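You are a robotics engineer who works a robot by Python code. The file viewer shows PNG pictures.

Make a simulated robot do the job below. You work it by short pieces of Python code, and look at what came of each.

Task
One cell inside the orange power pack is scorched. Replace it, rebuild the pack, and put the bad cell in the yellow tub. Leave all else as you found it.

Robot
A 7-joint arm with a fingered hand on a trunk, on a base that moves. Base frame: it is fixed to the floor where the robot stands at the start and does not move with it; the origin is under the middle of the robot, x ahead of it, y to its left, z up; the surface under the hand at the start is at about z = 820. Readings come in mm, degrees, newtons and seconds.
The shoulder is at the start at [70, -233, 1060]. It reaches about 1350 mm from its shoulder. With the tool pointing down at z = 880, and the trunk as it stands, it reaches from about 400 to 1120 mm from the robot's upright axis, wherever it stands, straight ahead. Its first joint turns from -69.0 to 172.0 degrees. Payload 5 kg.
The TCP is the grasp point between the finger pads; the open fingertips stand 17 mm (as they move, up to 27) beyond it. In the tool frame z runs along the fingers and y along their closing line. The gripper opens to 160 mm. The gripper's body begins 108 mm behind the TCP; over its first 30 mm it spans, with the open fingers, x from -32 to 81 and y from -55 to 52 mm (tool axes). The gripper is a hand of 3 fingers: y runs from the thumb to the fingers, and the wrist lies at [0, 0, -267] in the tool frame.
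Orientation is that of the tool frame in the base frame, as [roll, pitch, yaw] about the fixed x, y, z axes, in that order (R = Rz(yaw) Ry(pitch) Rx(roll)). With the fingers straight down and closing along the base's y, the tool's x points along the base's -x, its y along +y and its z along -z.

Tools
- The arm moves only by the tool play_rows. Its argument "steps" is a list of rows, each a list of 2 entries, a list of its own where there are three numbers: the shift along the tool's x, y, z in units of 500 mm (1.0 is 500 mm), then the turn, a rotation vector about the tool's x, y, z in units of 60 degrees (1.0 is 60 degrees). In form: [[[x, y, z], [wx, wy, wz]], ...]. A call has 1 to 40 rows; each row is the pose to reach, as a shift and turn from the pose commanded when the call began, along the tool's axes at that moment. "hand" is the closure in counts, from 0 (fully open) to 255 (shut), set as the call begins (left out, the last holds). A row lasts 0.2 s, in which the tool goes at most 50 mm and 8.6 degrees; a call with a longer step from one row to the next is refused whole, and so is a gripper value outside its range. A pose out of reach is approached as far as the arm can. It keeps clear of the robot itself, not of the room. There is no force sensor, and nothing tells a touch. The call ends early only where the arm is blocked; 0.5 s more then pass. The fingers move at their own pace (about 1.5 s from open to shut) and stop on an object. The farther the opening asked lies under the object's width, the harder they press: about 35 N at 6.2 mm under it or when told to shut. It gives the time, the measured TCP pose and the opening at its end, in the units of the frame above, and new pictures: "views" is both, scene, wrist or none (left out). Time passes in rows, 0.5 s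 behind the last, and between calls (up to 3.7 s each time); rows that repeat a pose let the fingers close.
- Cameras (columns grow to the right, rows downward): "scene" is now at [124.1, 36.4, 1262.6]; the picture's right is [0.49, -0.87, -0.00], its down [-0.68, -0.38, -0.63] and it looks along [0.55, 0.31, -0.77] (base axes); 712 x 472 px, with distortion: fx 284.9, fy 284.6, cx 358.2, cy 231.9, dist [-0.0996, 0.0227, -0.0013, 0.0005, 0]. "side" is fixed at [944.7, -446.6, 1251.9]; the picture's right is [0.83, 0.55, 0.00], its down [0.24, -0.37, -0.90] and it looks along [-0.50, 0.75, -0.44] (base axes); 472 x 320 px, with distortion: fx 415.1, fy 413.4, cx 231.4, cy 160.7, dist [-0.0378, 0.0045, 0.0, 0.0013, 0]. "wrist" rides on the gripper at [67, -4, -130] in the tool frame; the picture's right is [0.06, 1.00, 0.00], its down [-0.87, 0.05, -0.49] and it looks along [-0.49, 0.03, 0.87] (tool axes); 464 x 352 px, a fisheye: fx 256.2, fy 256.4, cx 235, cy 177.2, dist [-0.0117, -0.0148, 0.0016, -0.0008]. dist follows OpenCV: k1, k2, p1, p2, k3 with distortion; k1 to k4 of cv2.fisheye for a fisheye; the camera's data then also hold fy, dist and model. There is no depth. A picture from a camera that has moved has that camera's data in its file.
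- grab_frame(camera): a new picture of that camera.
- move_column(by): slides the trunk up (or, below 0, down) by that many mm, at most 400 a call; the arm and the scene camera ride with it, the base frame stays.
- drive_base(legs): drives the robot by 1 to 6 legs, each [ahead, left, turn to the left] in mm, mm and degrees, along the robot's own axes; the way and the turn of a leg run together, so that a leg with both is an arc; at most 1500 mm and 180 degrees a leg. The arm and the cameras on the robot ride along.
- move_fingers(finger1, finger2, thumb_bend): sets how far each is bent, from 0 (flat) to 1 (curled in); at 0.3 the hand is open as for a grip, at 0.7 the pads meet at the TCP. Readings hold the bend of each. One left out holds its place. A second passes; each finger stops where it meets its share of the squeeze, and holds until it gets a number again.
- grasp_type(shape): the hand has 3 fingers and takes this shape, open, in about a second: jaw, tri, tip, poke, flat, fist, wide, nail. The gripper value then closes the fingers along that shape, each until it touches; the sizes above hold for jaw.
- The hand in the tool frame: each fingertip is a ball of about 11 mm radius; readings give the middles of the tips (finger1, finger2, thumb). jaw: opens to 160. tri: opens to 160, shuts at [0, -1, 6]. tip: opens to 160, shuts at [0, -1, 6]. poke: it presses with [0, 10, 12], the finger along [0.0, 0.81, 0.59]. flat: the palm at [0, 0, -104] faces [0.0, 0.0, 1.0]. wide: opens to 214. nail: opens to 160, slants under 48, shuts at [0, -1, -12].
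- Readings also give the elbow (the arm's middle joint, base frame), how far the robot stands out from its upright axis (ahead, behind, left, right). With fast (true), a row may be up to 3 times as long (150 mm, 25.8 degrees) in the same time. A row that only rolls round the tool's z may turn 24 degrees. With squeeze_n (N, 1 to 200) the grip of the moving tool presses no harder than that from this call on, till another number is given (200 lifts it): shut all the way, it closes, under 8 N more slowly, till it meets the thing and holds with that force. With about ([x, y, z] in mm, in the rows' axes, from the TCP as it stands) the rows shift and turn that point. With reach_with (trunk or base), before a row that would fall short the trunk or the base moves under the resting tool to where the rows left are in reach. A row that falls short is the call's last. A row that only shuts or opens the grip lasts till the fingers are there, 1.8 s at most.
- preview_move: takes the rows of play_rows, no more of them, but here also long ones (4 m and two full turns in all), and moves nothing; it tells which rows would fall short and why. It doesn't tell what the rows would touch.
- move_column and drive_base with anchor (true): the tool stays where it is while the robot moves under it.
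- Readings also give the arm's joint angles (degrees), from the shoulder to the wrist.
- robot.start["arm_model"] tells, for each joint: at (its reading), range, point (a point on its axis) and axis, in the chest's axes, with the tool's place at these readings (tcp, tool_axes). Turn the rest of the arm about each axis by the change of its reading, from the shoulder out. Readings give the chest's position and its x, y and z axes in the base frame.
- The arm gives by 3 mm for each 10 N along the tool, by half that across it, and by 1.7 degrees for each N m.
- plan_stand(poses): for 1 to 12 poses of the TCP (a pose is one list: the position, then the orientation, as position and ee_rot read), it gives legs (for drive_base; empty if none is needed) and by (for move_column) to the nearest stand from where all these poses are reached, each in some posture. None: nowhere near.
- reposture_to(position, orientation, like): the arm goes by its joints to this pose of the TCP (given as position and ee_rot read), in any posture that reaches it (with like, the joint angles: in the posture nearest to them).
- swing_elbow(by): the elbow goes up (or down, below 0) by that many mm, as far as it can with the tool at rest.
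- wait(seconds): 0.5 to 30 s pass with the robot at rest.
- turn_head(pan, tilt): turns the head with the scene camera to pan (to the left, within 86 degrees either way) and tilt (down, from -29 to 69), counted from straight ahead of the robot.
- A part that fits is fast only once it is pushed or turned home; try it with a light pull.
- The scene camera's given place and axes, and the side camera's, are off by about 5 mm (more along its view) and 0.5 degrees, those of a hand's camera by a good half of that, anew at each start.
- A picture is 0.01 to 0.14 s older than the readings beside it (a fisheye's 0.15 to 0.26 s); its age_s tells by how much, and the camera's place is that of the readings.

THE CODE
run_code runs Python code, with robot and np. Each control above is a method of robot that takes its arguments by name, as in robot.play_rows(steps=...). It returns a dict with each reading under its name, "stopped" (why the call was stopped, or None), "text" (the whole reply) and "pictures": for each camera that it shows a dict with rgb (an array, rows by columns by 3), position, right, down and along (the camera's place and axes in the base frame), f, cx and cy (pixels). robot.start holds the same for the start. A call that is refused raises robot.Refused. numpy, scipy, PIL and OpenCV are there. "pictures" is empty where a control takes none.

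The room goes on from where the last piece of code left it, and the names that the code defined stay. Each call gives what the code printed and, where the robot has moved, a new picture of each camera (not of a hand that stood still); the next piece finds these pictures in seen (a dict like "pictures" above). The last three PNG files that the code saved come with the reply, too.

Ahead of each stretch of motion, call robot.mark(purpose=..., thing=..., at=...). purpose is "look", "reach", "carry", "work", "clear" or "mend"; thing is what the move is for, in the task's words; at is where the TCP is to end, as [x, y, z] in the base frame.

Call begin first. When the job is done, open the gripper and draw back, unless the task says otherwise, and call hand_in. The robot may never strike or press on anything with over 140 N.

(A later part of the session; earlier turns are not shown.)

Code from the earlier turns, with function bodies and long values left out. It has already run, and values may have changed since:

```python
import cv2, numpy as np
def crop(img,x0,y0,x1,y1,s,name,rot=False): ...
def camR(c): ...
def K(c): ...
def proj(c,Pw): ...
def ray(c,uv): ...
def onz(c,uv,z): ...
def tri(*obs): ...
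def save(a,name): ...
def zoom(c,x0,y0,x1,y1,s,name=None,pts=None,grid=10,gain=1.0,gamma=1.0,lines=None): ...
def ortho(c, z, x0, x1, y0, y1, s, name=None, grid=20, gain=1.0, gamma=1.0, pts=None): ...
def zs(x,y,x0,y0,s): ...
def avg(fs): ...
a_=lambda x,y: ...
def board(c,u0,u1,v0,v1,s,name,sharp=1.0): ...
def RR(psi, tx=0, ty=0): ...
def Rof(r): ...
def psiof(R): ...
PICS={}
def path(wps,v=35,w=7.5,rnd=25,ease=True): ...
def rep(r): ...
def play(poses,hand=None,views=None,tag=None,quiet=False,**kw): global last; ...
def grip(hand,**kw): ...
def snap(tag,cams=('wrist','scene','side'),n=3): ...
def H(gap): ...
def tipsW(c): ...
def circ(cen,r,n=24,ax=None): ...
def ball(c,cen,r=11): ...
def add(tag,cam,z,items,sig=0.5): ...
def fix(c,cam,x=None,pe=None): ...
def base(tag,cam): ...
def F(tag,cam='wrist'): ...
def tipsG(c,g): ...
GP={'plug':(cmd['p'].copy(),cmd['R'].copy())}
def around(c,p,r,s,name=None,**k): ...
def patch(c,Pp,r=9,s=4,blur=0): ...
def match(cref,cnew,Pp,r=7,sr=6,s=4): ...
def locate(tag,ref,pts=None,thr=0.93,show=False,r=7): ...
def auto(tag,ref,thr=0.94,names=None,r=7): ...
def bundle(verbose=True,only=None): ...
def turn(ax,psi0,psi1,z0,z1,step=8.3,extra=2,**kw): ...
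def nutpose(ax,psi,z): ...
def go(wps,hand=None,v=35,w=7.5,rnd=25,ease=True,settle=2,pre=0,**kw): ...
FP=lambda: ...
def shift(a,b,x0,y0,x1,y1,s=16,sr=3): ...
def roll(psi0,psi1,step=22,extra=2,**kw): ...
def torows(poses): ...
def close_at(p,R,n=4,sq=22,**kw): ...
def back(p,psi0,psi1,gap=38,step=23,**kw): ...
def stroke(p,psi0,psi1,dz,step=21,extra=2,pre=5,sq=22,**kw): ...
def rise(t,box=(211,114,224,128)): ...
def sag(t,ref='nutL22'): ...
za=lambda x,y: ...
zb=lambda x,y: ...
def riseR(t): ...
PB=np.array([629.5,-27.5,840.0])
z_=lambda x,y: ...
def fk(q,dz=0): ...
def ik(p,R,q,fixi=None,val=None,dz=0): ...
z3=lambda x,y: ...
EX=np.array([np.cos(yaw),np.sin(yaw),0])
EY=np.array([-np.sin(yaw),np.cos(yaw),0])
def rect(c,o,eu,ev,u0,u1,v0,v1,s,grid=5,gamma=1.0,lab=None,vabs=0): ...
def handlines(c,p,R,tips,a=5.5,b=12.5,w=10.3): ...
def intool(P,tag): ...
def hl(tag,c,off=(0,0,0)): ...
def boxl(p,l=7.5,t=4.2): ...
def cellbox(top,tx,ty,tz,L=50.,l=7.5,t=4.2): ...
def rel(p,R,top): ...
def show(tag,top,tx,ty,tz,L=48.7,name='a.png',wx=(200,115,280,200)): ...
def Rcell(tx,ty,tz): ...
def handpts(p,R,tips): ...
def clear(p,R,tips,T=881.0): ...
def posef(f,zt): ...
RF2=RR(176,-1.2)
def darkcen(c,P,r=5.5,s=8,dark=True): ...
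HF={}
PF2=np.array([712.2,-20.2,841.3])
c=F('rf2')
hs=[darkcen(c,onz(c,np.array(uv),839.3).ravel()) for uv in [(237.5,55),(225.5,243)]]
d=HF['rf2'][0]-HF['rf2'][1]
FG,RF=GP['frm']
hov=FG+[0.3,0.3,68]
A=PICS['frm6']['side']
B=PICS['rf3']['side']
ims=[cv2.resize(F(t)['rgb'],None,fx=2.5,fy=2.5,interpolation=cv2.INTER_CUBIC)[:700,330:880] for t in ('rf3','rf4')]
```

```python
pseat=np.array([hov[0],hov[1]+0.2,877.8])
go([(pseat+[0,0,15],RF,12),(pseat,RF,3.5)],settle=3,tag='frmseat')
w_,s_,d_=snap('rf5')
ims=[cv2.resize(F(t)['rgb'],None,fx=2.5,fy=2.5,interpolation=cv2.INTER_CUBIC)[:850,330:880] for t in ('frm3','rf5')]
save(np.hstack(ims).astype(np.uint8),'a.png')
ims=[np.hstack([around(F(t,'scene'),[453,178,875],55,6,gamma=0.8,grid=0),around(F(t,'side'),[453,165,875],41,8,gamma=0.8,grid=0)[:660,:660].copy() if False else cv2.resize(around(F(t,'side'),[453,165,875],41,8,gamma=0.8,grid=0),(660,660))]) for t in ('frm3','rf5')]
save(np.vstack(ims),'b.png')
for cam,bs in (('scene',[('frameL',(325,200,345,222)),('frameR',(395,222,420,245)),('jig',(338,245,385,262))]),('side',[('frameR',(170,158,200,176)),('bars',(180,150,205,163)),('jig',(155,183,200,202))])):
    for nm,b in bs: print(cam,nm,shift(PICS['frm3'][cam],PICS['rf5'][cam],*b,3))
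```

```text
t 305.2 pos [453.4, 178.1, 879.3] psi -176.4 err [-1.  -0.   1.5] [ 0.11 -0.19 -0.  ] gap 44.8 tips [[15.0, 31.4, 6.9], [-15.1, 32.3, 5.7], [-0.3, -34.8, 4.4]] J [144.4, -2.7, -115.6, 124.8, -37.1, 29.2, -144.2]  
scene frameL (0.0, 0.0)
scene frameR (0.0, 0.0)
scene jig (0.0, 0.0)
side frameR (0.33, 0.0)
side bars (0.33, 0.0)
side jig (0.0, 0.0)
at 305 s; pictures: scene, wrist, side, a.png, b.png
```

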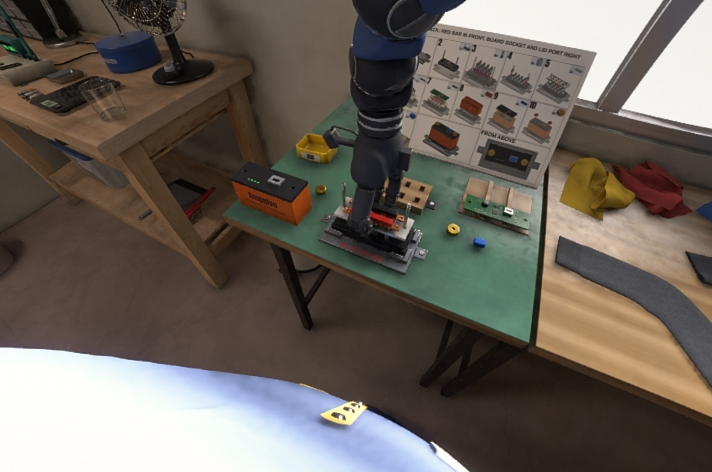

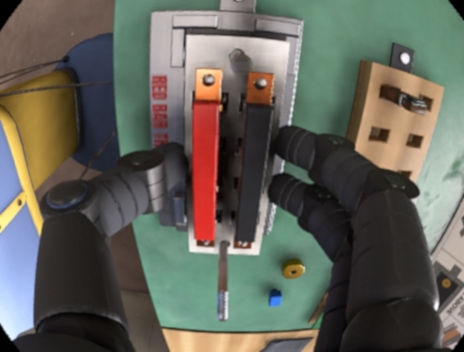

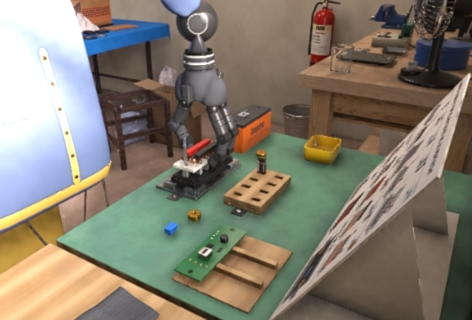

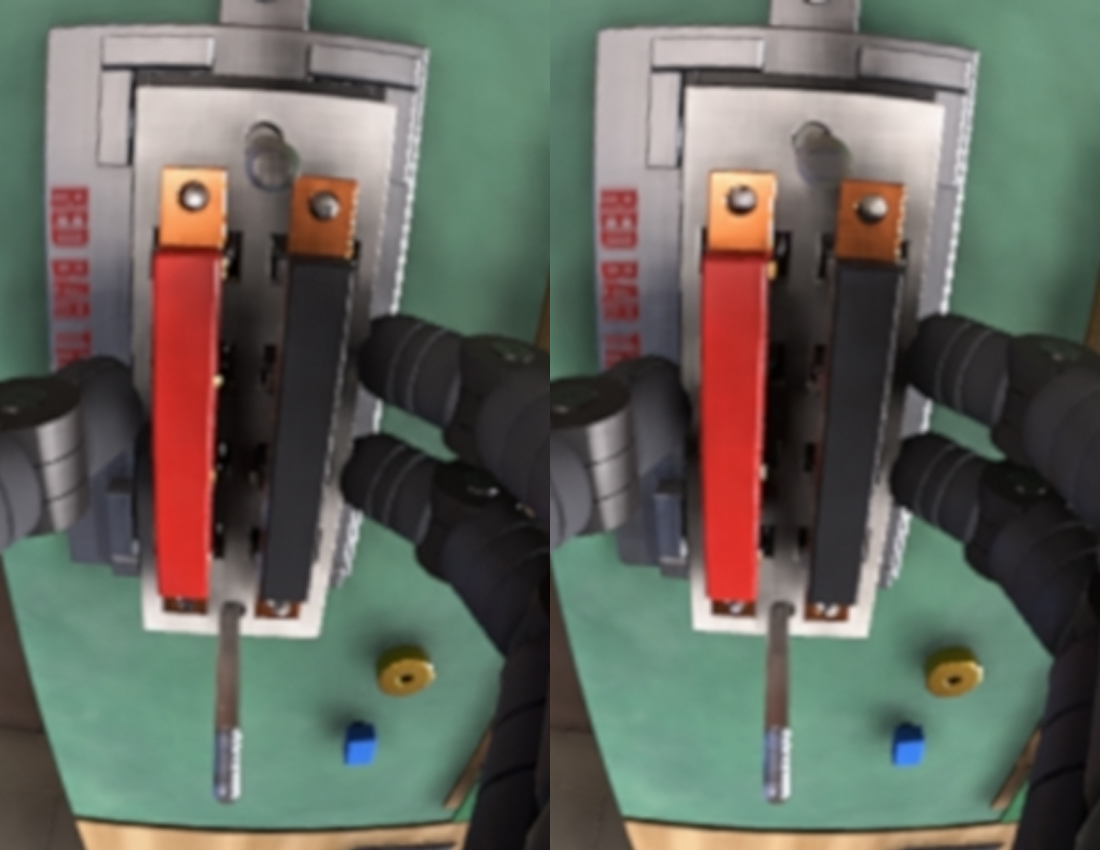

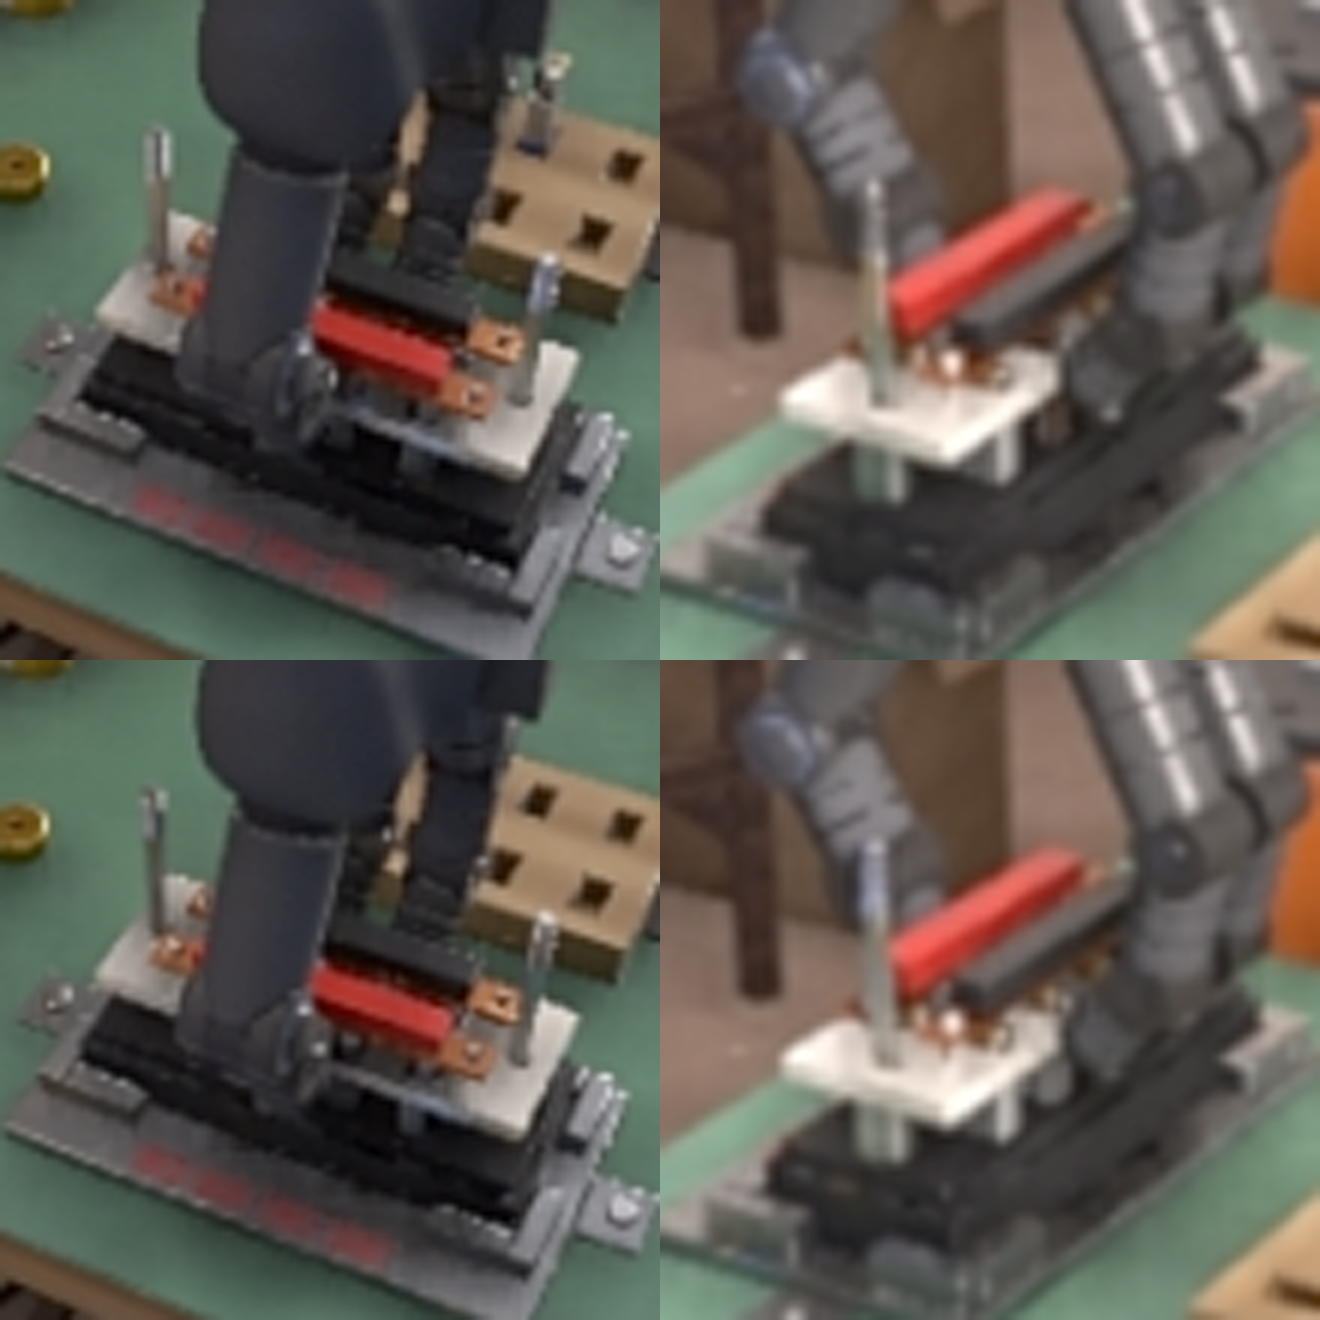

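```python
robot.mark(purpose="work",thing="frame with bars",at=(pseat-[0,0,1.8]).round(1).tolist())
play([(pseat-[0,0,1.8],RF)]*2,tag='frmpress')
robot.mark(purpose="clear",thing="frame with bars",at=[458.0,176.0,925.0])
go([(pseat+[0,0,6],RF,5),(pseat+[2,-1,48],RF,20)],hand=H(62),pre=3,settle=0,tag='relF2')
w_,s_,d_=snap('rf6')
BG,RB=GP['brd']; print(PB,BG)
robot.mark(purpose="reach",thing="green board",at=[629.5,-27.5,841.0])
wps=[((480,165,962),RF,22),((550,80,965),RR(95),30),((622,-20,925),RR(12,-1.2),30),((629.5,-27.5,880),RB,14)]
go(wps,v=30,w=14,rnd=30,settle=3,fast=True,tag='overB2')
w_,s_,d_=snap('rb1')
for t in ('brd3','brd4','brd5','brd6','brd7'): print(t,PICS[t]['wrist']['cp'],PICS[t]['wrist']['tips'][:,1:].tolist())
ims=[cv2.resize(F(t)['rgb'],None,fx=2,fy=2,interpolation=cv2.INTER_CUBIC)[:600,250:750] for t in ('brd6','brd7','rb1')]
save(np.hstack(ims).astype(np.uint8),'a.png')
ims=[around(F(t,'scene'),[453,178,880],50,7,gamma=0.8,grid=0) for t in ('brd7','rb1')]
ims2=[around(F(t,'side'),[453,170,880],35,10,gamma=0.8,grid=0) for t in ('brd7','rb1')]
save(np.vstack([np.hstack(ims),np.hstack(ims2)]),'b.png')
```

```text
t 305.7 pos [453.1, 177.8, 878.8] psi -176.4 err [-1.3 -0.3  2.8] [ 0.21 -0.19 -0.  ] gap 44.8 tips [[15.0, 31.4, 6.9], [-15.1, 32.3, 5.7], [-0.3, -34.8, 4.4]] J [144.4, -2.7, -115.6, 124.9, -37.1, 29.0, -144.2]  
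t 308.6 pos [455.2, 177.7, 927.3] psi -176.3 err [-1.2  0.6  1.5] [ 0.11 -0.19  0.1 ] gap 61.8 tips [[15.2, 42.0, 6.4], [-14.3, 41.0, 6.2], [0.0, -43.6, 4.8]] J [147.8, -0.4, -114.0, 123.5, -37.7, 34.5, -145.3]  
[629.5 -27.5 840. ] [453.2 178.3 899.6]
t 313.1 pos [628.3, -28.0, 880.8] psi 3.2 err [-1.2 -0.5  0.8] [-0.09 -0.11 -0.1 ] gap 61.9 tips [[15.2, 42.0, 6.4], [-14.3, 41.0, 6.2], [0.0, -43.6, 4.8]] J [132.0, 21.0, -120.0, 118.6, -60.1, 28.8, 1.5]  
brd3 [453.2 178.3 899.6] [[32.0, 5.7], [32.2, 5.9], [-34.2, 4.5]]
brd4 [453.2 178.3 911.6] [[32.0, 5.7], [32.2, 5.9], [-34.2, 4.5]]
brd5 [453.2 178.3 945.6] [[32.0, 5.7], [32.2, 5.9], [-34.2, 4.5]]
brd6 [629.5 -27.5 840. ] [[32.0, 5.7], [32.2, 5.9], [-34.2, 4.5]]
brd7 [629.5 -27.5 880. ] [[40.5, 6.4], [41.3, 6.8], [-43.2, 5.0]]
at 313 s; pictures: scene, wrist, side, a.png, b.png
```

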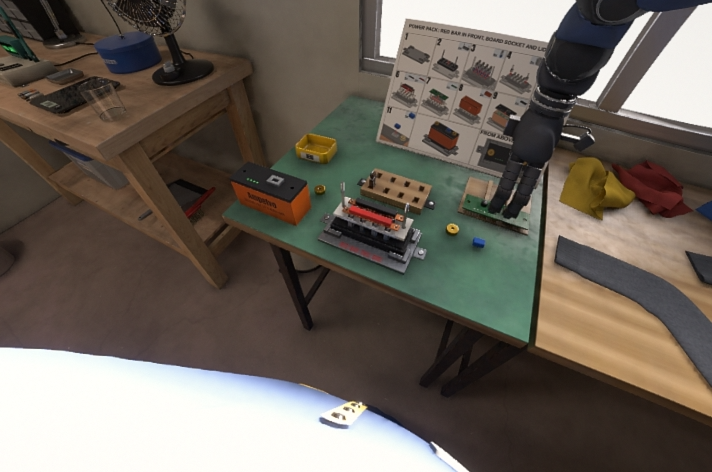

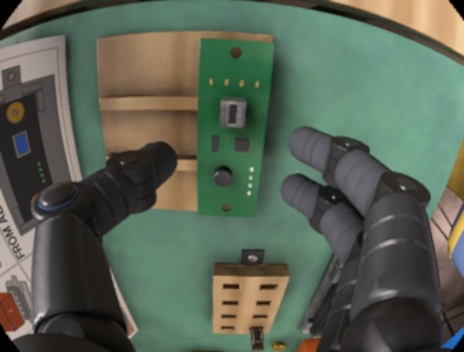

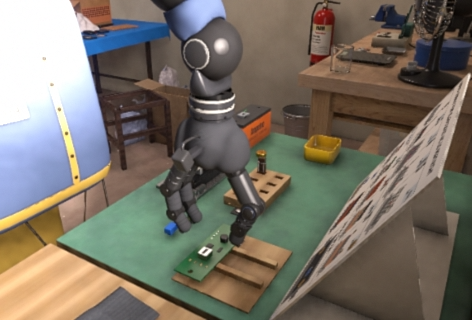

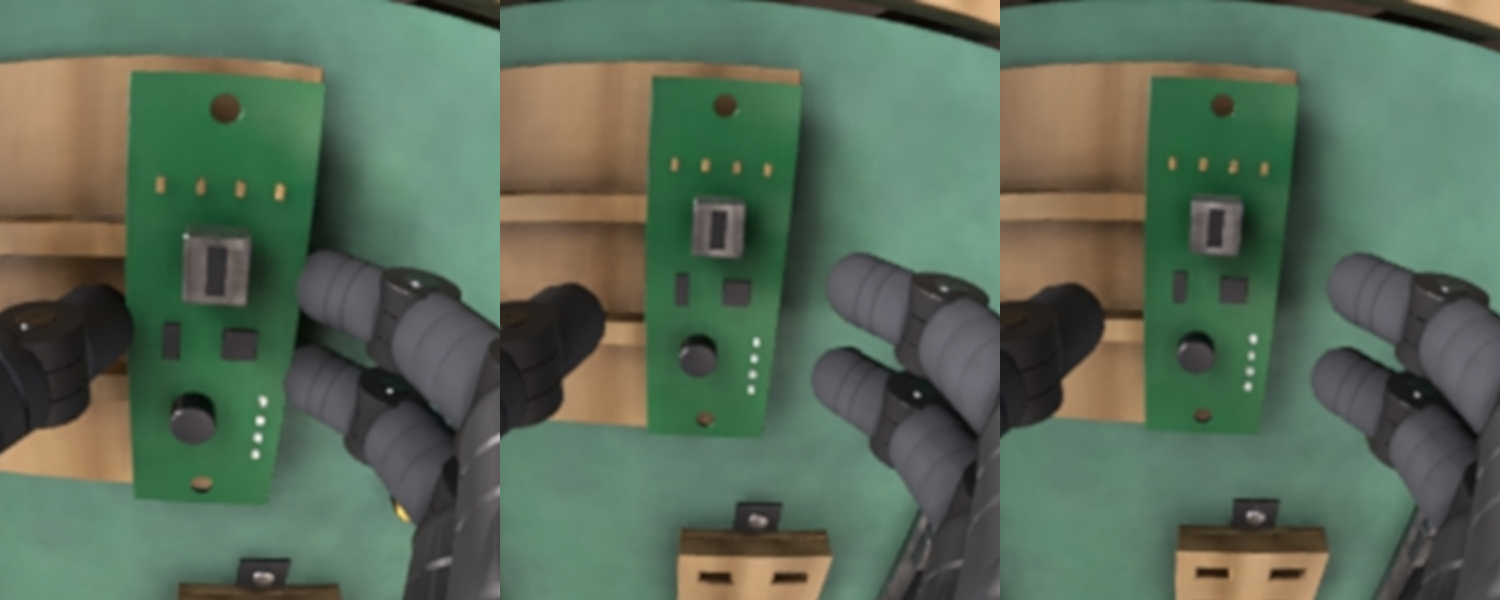

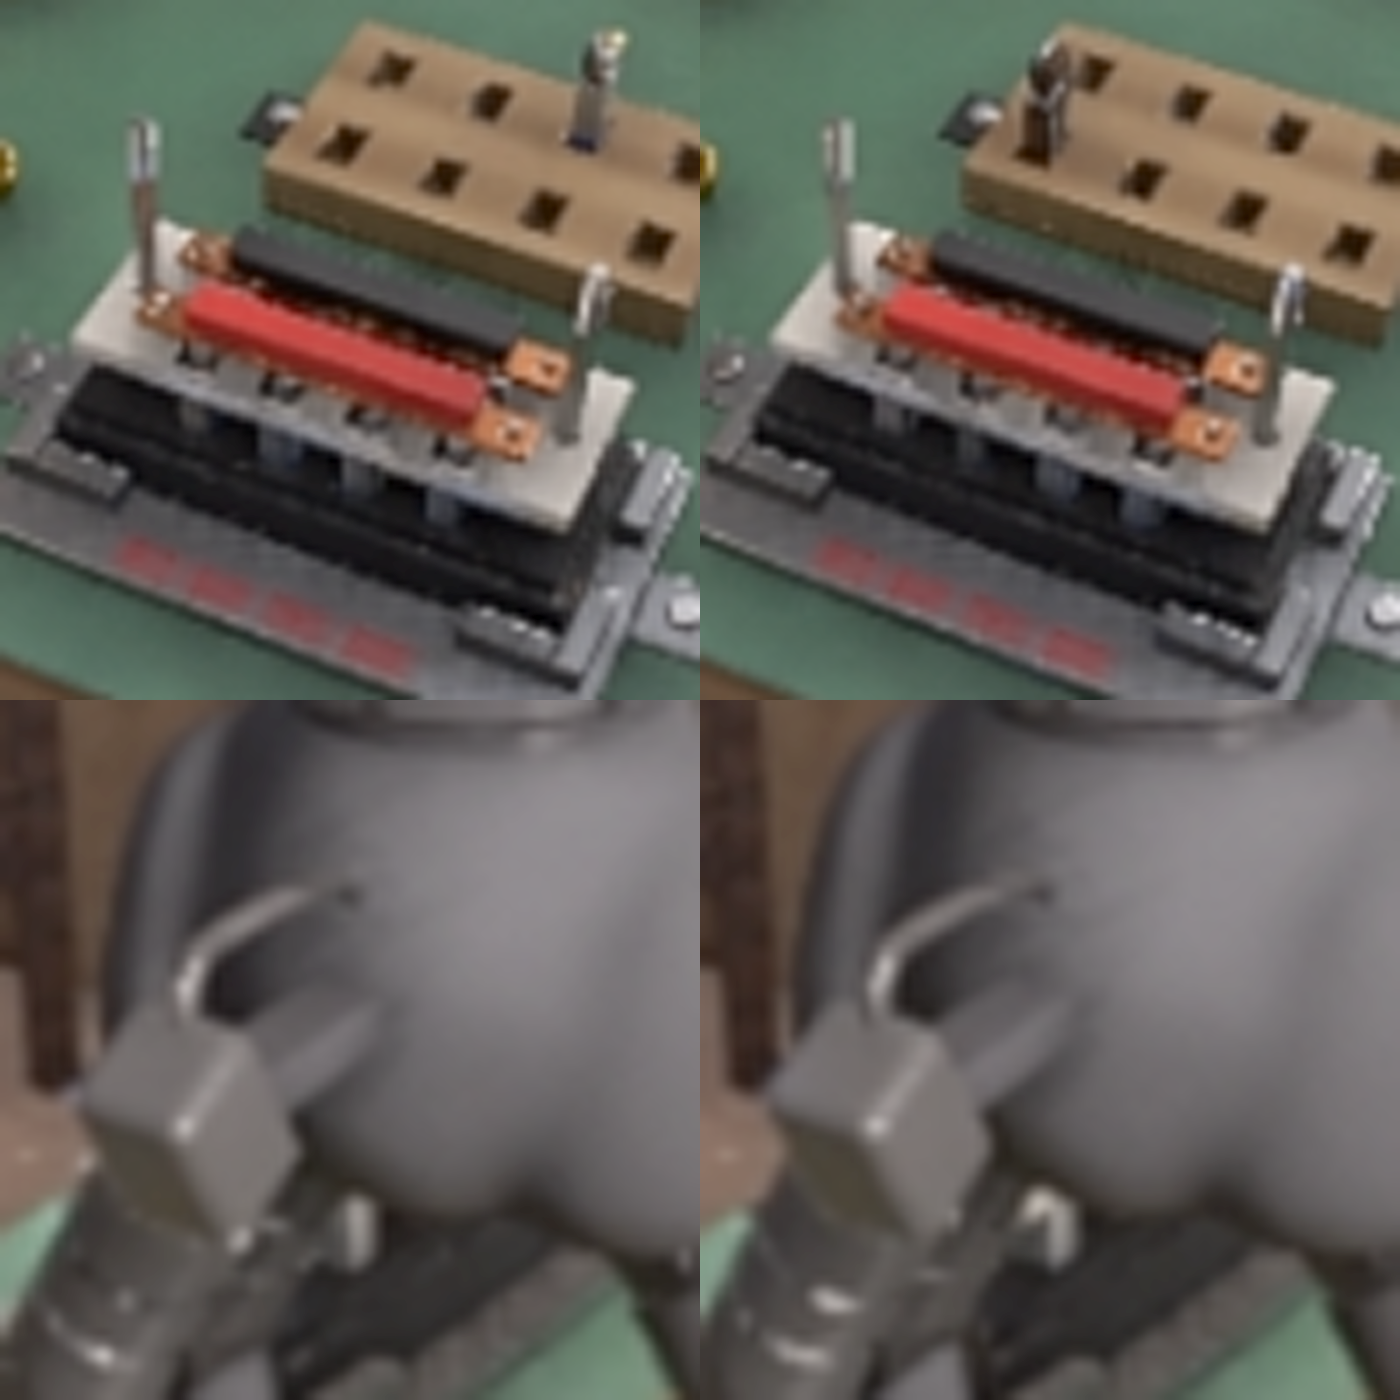

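```python
def holes2(t,z,uvs):
    c=F(t); hs=[]
    for uv in uvs:
        P=onz(c,np.array(uv),z).ravel()
        for it in range(3):
            r=5.5;s=8; a=rect(c,P,-EY,EX,-r,r,-r,r,s,grid=0).astype(float)
            g=(a[...,1]-a[...,0])/(a.sum(2)+30)
            yy,xx=np.mgrid[:a.shape[0],:a.shape[1]]; u=(xx+.5)/s-r; v=r-(yy+.5)/s
            m=(u**2+v**2)<r*r; ring=m&((u**2+v**2)>(r-1)**2)
            bg=np.median(g[ring]); lo=np.percentile(g[m],10); w=np.clip(((bg-g)/(bg-lo)-.3)/.4,0,1)*m
            P=P-(w*u).sum()/w.sum()*EY+(w*v).sum()/w.sum()*EX
        hs.append(P)
    hs=np.array(hs); d=hs[0]-hs[1]
    print(t,hs.round(2).tolist(),'mid-TCP',(hs.mean(0)-PICS[t]['wrist']['cp']).round(2),'len',np.linalg.norm(d).round(1),'yaw',np.degrees(np.arctan(-d[0]/d[1])).round(2))
    return hs
holes2('brd6',835.8,[(238,54),(226,242)]); holes2('brd7',835.8,[(238,53),(227.5,209.5)]); holes2('rb1',835.8,[(236.5,53),(226.5,208)])
```

```text
brd6 [[633.8, -88.18, 835.8], [626.77, 32.72, 835.8]] mid-TCP [ 0.79 -0.23 -4.2 ] len 121.1 yaw 3.33
brd7 [[632.54, -87.74, 835.8], [625.48, 34.22, 835.8]] mid-TCP [ -0.49   0.74 -44.2 ] len 122.2 yaw 3.32
rb1 [[633.34, -87.66, 835.8], [626.69, 32.43, 835.8]] mid-TCP [  0.52  -0.11 -44.2 ] len 120.3 yaw 3.17
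at 313 s; pictures: none, as the robot has not moved
```

```python
PB2=np.array([629.2,-27.5,840.8])
go([(PB2,RB,10)],settle=2,tag='downB2')
close_at(PB2,RB,n=3,sq=10,tag='gripB2')
w_,s_,d_=snap('rb2')
holes2('rb2',835.8,[(238,54),(226,242)])
ims=[cv2.resize(F(t)['rgb'],None,fx=2,fy=2,interpolation=cv2.INTER_CUBIC)[:600,250:750] for t in ('brd6','rb2')]
save(np.hstack(ims).astype(np.uint8),'a.png')
```

```text
t 314.7 pos [627.0, -27.9, 842.6] psi 3.1 err [-2.2 -0.4  1.8] [-0.07 -0.5  -0.2 ] gap 62.4 tips [[15.2, 42.0, 6.4], [-14.3, 41.0, 6.2], [0.0, -43.6, 4.8]] J [129.3, 20.4, -121.2, 119.4, -58.7, 24.9, 2.4]  
t 316.5 pos [627.0, -27.8, 842.7] psi 3.2 err [-2.2 -0.3  1.9] [ 0.03 -0.5  -0.1 ] gap 43.7 tips [[15.5, 29.8, 6.8], [-14.3, 29.5, 5.7], [0.7, -36.2, 5.0]] J [129.3, 20.4, -121.2, 119.4, -58.7, 24.9, 2.4]  
rb2 [[634.86, -88.78, 835.8], [628.46, 31.52, 835.8]] mid-TCP [ 2.46 -1.13 -5.  ] len 120.5 yaw 3.04
at 317 s; pictures: scene, wrist, side, a.png
```

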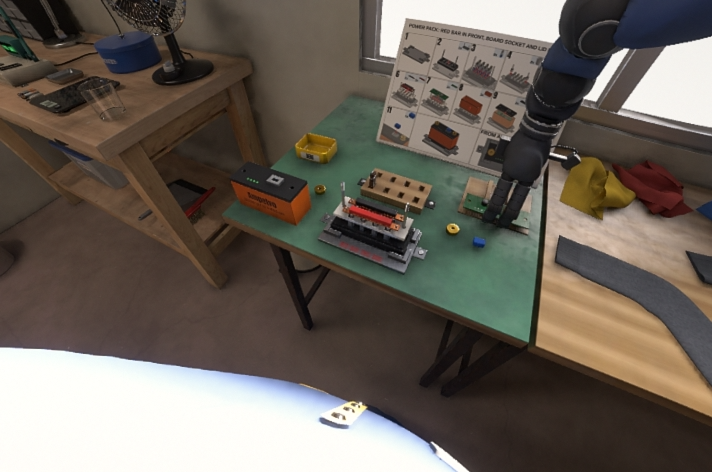

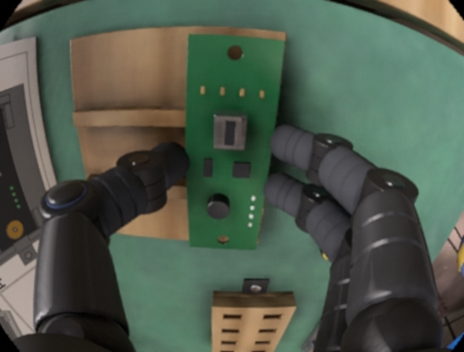

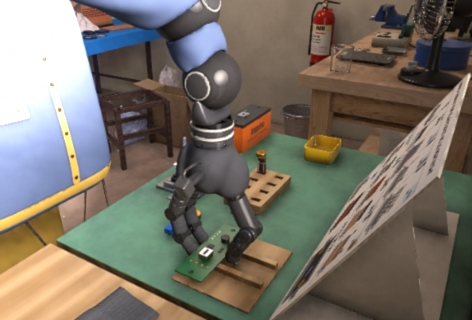

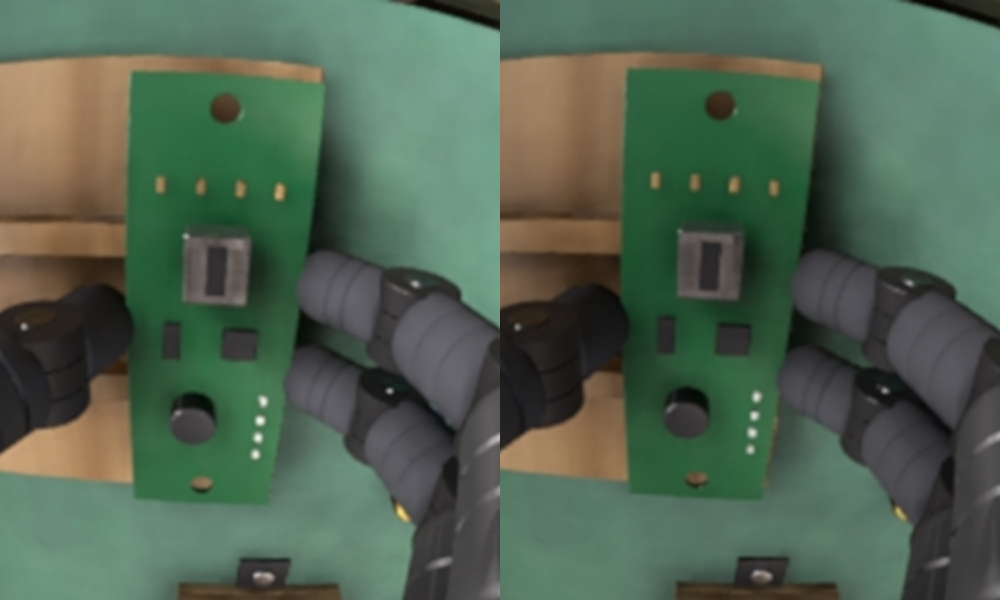

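```python
hovB=BG+[-1.0,1.0,46]
robot.mark(purpose="carry",thing="green board",at=(BG+[-1,1,0]).round(1).tolist())
go([(PB2+[0,0,28],RB,12),(PB2+[-30,35,90],RB,25),(hovB+[45,-12,18],RB,35),(hovB+[0,0,12],RB,20),(hovB,RB,6)],v=35,rnd=30,settle=4,tag='brdhover')
w_,s_,d_=snap('rb3')
h5=holes2('brd5',941.6,[(238,54),(226,242)]); h3=holes2('rb3',941.0,[(236,53),(224,240)])
ims=[cv2.resize(F(t)['rgb'],None,fx=2.5,fy=2.5,interpolation=cv2.INTER_CUBIC)[:700,330:880] for t in ('brd5','rb3')]
save(np.hstack(ims).astype(np.uint8),'a.png')
ims=[np.hstack([rect(F(t),[457,118.6,z],-EY,EX,-10,10,-10,10,24,grid=5,lab=t+' z%.1f'%z) for z in (934.5,941.3)]) for t in ('brd5','rb3')]
save(np.vstack(ims),'b.png')
```

```text
t 320.8 pos [451.2, 180.2, 947.3] psi 3.2 err [-1.   0.9  1.7] [-0.09 -0.11 -0.1 ] gap 42.9 tips [[14.6, 30.6, 6.8], [-14.3, 29.5, 5.7], [-0.2, -34.9, 5.0]] J [135.2, 4.0, -100.3, 121.0, -58.2, 35.3, 29.8]  
brd5 [[457.68, 117.93, 941.6], [450.69, 238.42, 941.6]] mid-TCP [ 0.99 -0.13 -4.  ] len 120.7 yaw 3.32
rb3 [[458.05, 118.49, 941.0], [451.62, 237.36, 941.0]] mid-TCP [ 2.63 -1.37 -4.6 ] len 119.0 yaw 3.09
at 321 s; pictures: scene, wrist, side, a.png, b.png
```

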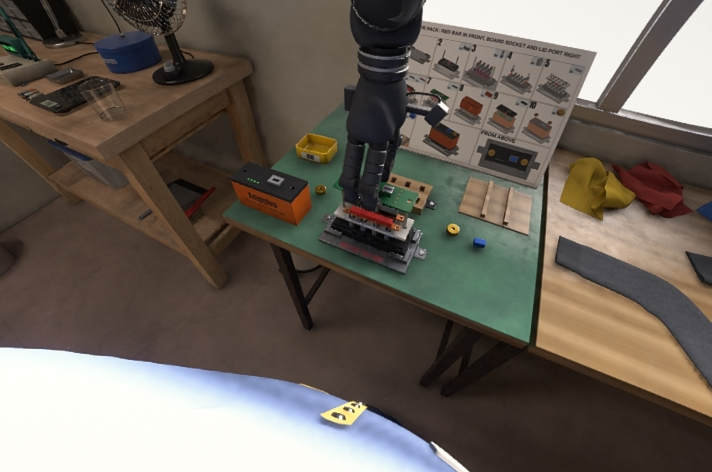

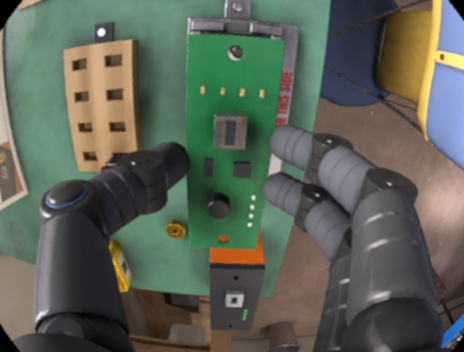

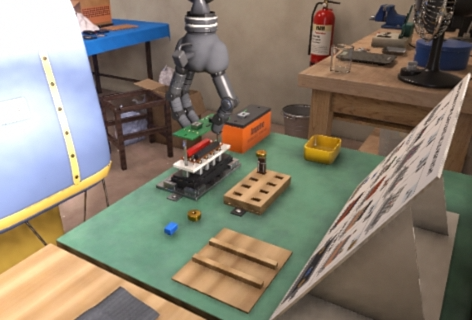

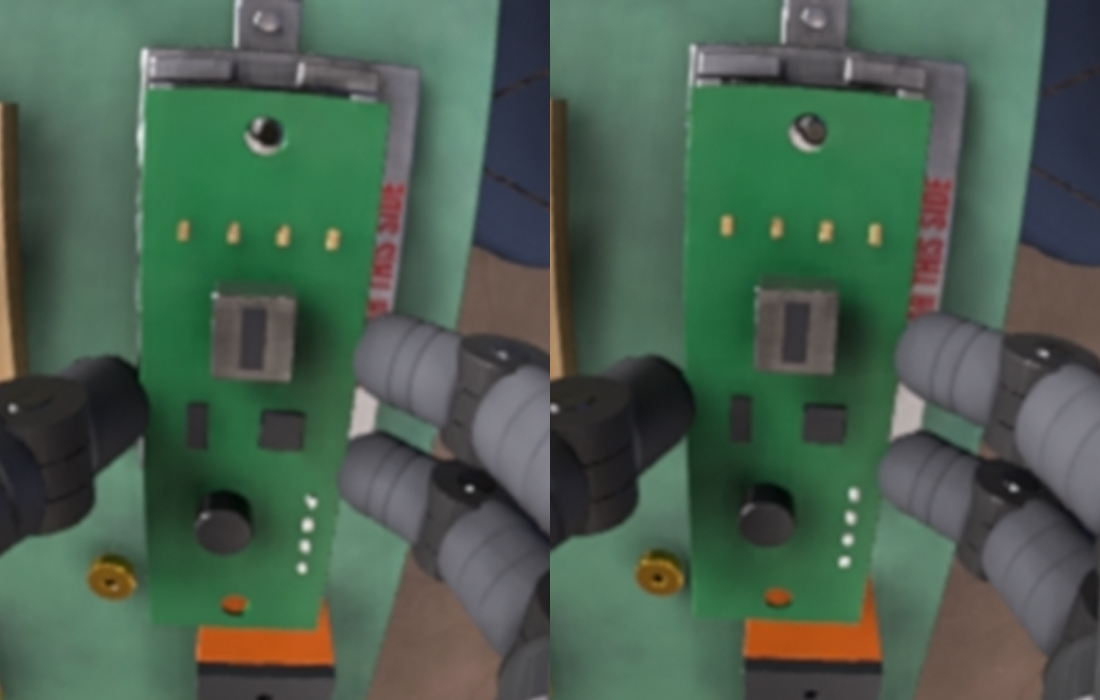

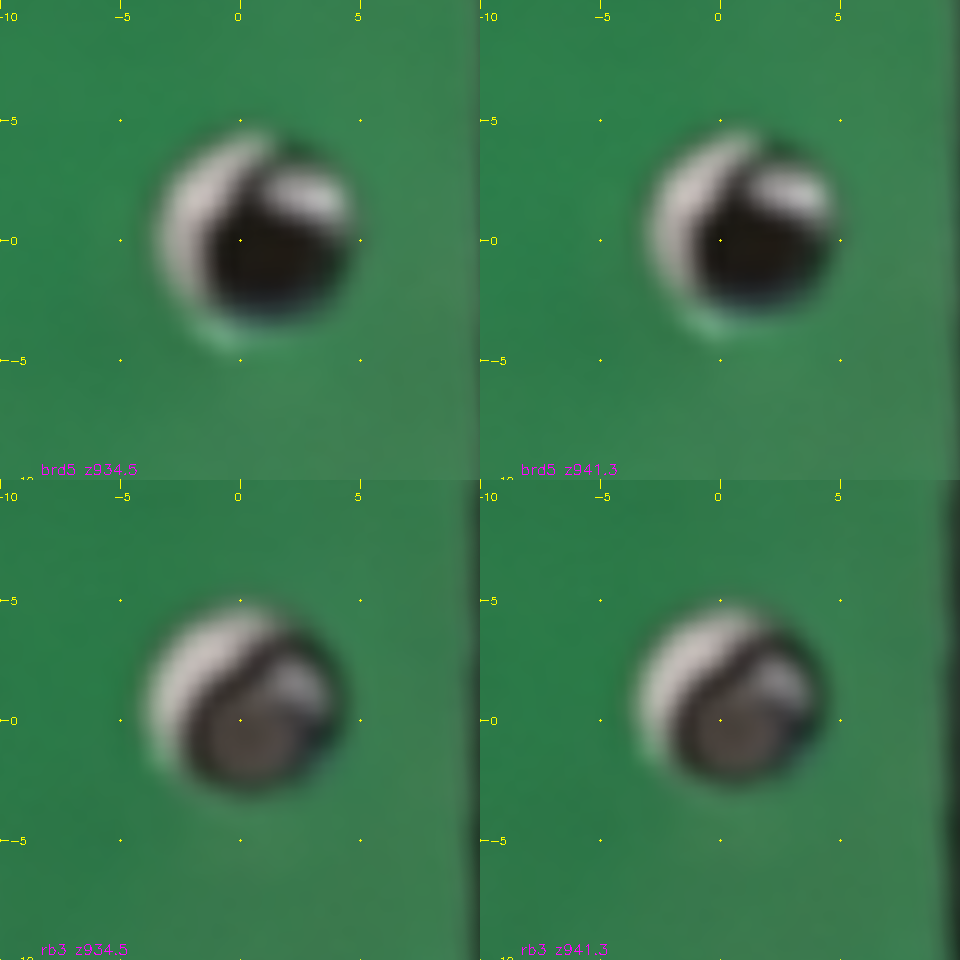

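```python
RB2=RR(3.55,-1.2)
pB=hovB+[-1.65,0.25,0]
go([(pB+[0,0,-2],RB2,2.5),(pB+[0,0,-12.5],RB2,3)],rnd=1,settle=3,tag='brdon1')
w_,s_,d_=snap('rb4')
ims=[cv2.resize(F(t)['rgb'],None,fx=2.5,fy=2.5,interpolation=cv2.INTER_CUBIC)[:700,330:880] for t in ('rb3','rb4')]
save(np.hstack(ims).astype(np.uint8),'a.png')
```

```text
t 322.5 pos [449.7, 180.5, 934.6] psi 3.2 err [-0.9  0.9  1.5] [-0.09 -0.11 -0.35] gap 42.9 tips [[14.6, 30.6, 6.8], [-14.3, 29.5, 5.7], [-0.2, -34.9, 5.0]] J [134.3, 3.7, -100.5, 121.7, -58.0, 34.0, 30.4]
at 323 s; pictures: scene, wrist, side, a.png
```

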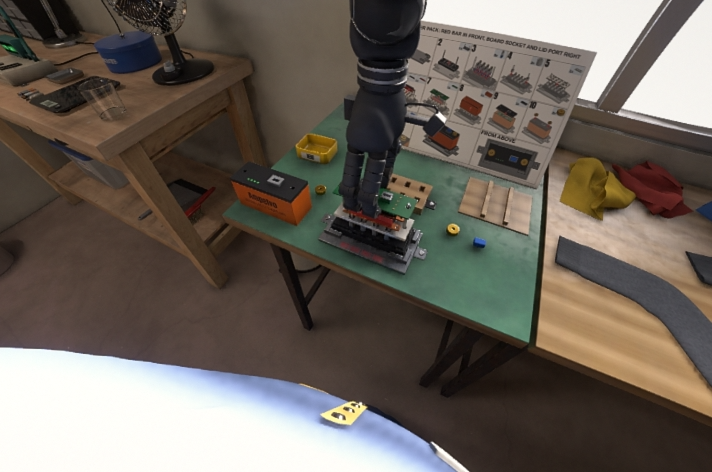

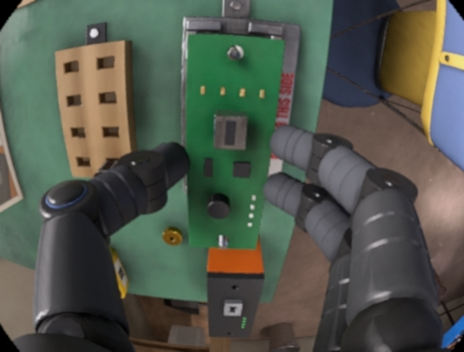

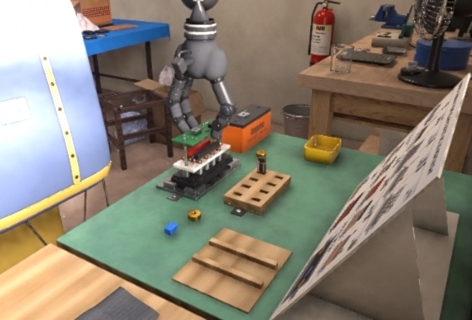

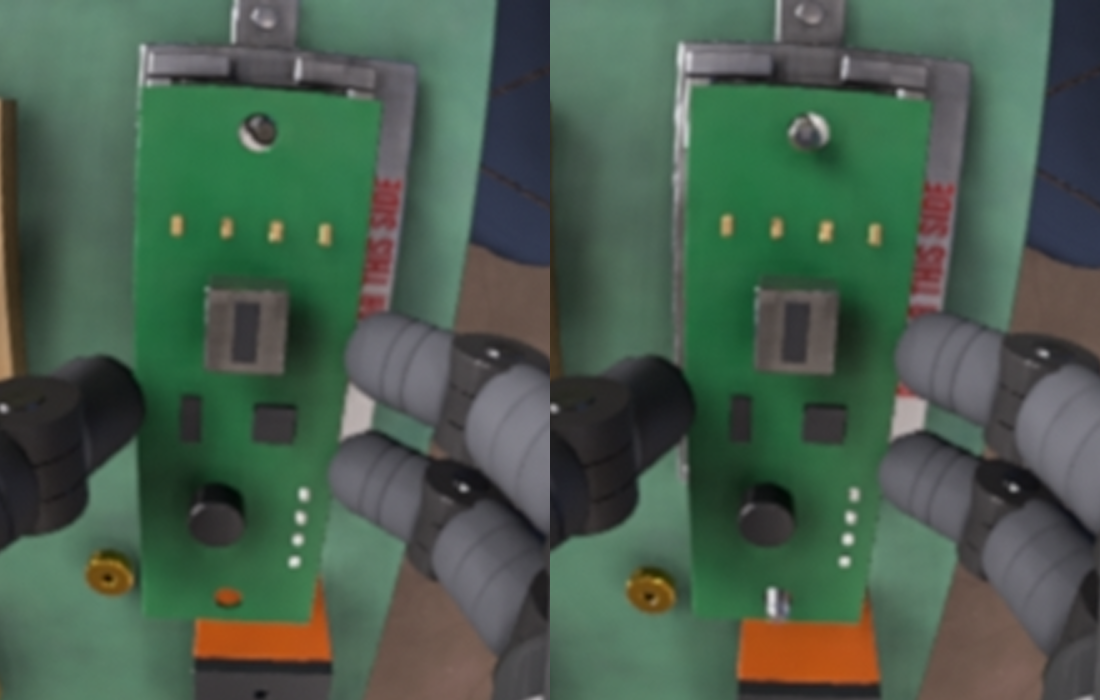

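```python
pBs=np.array([pB[0],pB[1],898.5])
go([(pBs+[0,0,8],RB2,11),(pBs,RB2,3.5)],settle=3,tag='brdseat')
w_,s_,d_=snap('rb5')
ims=[cv2.resize(F(t)['rgb'],None,fx=2.5,fy=2.5,interpolation=cv2.INTER_CUBIC)[:850,330:880] for t in ('brd3','rb5')]
save(np.hstack(ims).astype(np.uint8),'a.png')
ims=[np.hstack([around(F(t,'scene'),[453,178,885],55,6,gamma=0.8,grid=0),cv2.resize(around(F(t,'side'),[453,165,885],41,8,gamma=0.8,grid=0),(660,660))]) for t in ('brd3','rb5')]
save(np.vstack(ims),'b.png')
for cam,bs in (('scene',[('boardL',(328,192,345,214)),('boardR',(395,212,420,232)),('jig',(338,245,385,262))]),('side',[('boardR',(170,148,200,165)),('jig',(155,183,200,202))])):
    for nm,b in bs: print(cam,nm,shift(PICS['brd3'][cam],PICS['rb5'][cam],*b,3))
```

```text
t 324.4 pos [448.9, 180.4, 901.1] psi 3.2 err [-1.7  0.8  2.6] [-0.09 -0.21 -0.35] gap 42.9 tips [[14.6, 30.6, 6.8], [-14.3, 29.5, 5.7], [-0.2, -34.9, 5.0]] J [132.0, 2.6, -102.1, 122.7, -57.1, 30.3, 31.3]  
scene boardL (-0.67, 1.0)
scene boardR (-0.33, 0.67)
scene jig (-1.0, 0.0)
side boardR (0.0, 0.0)
side jig (0.0, 0.0)
at 324 s; pictures: scene, wrist, side, a.png, b.png
```

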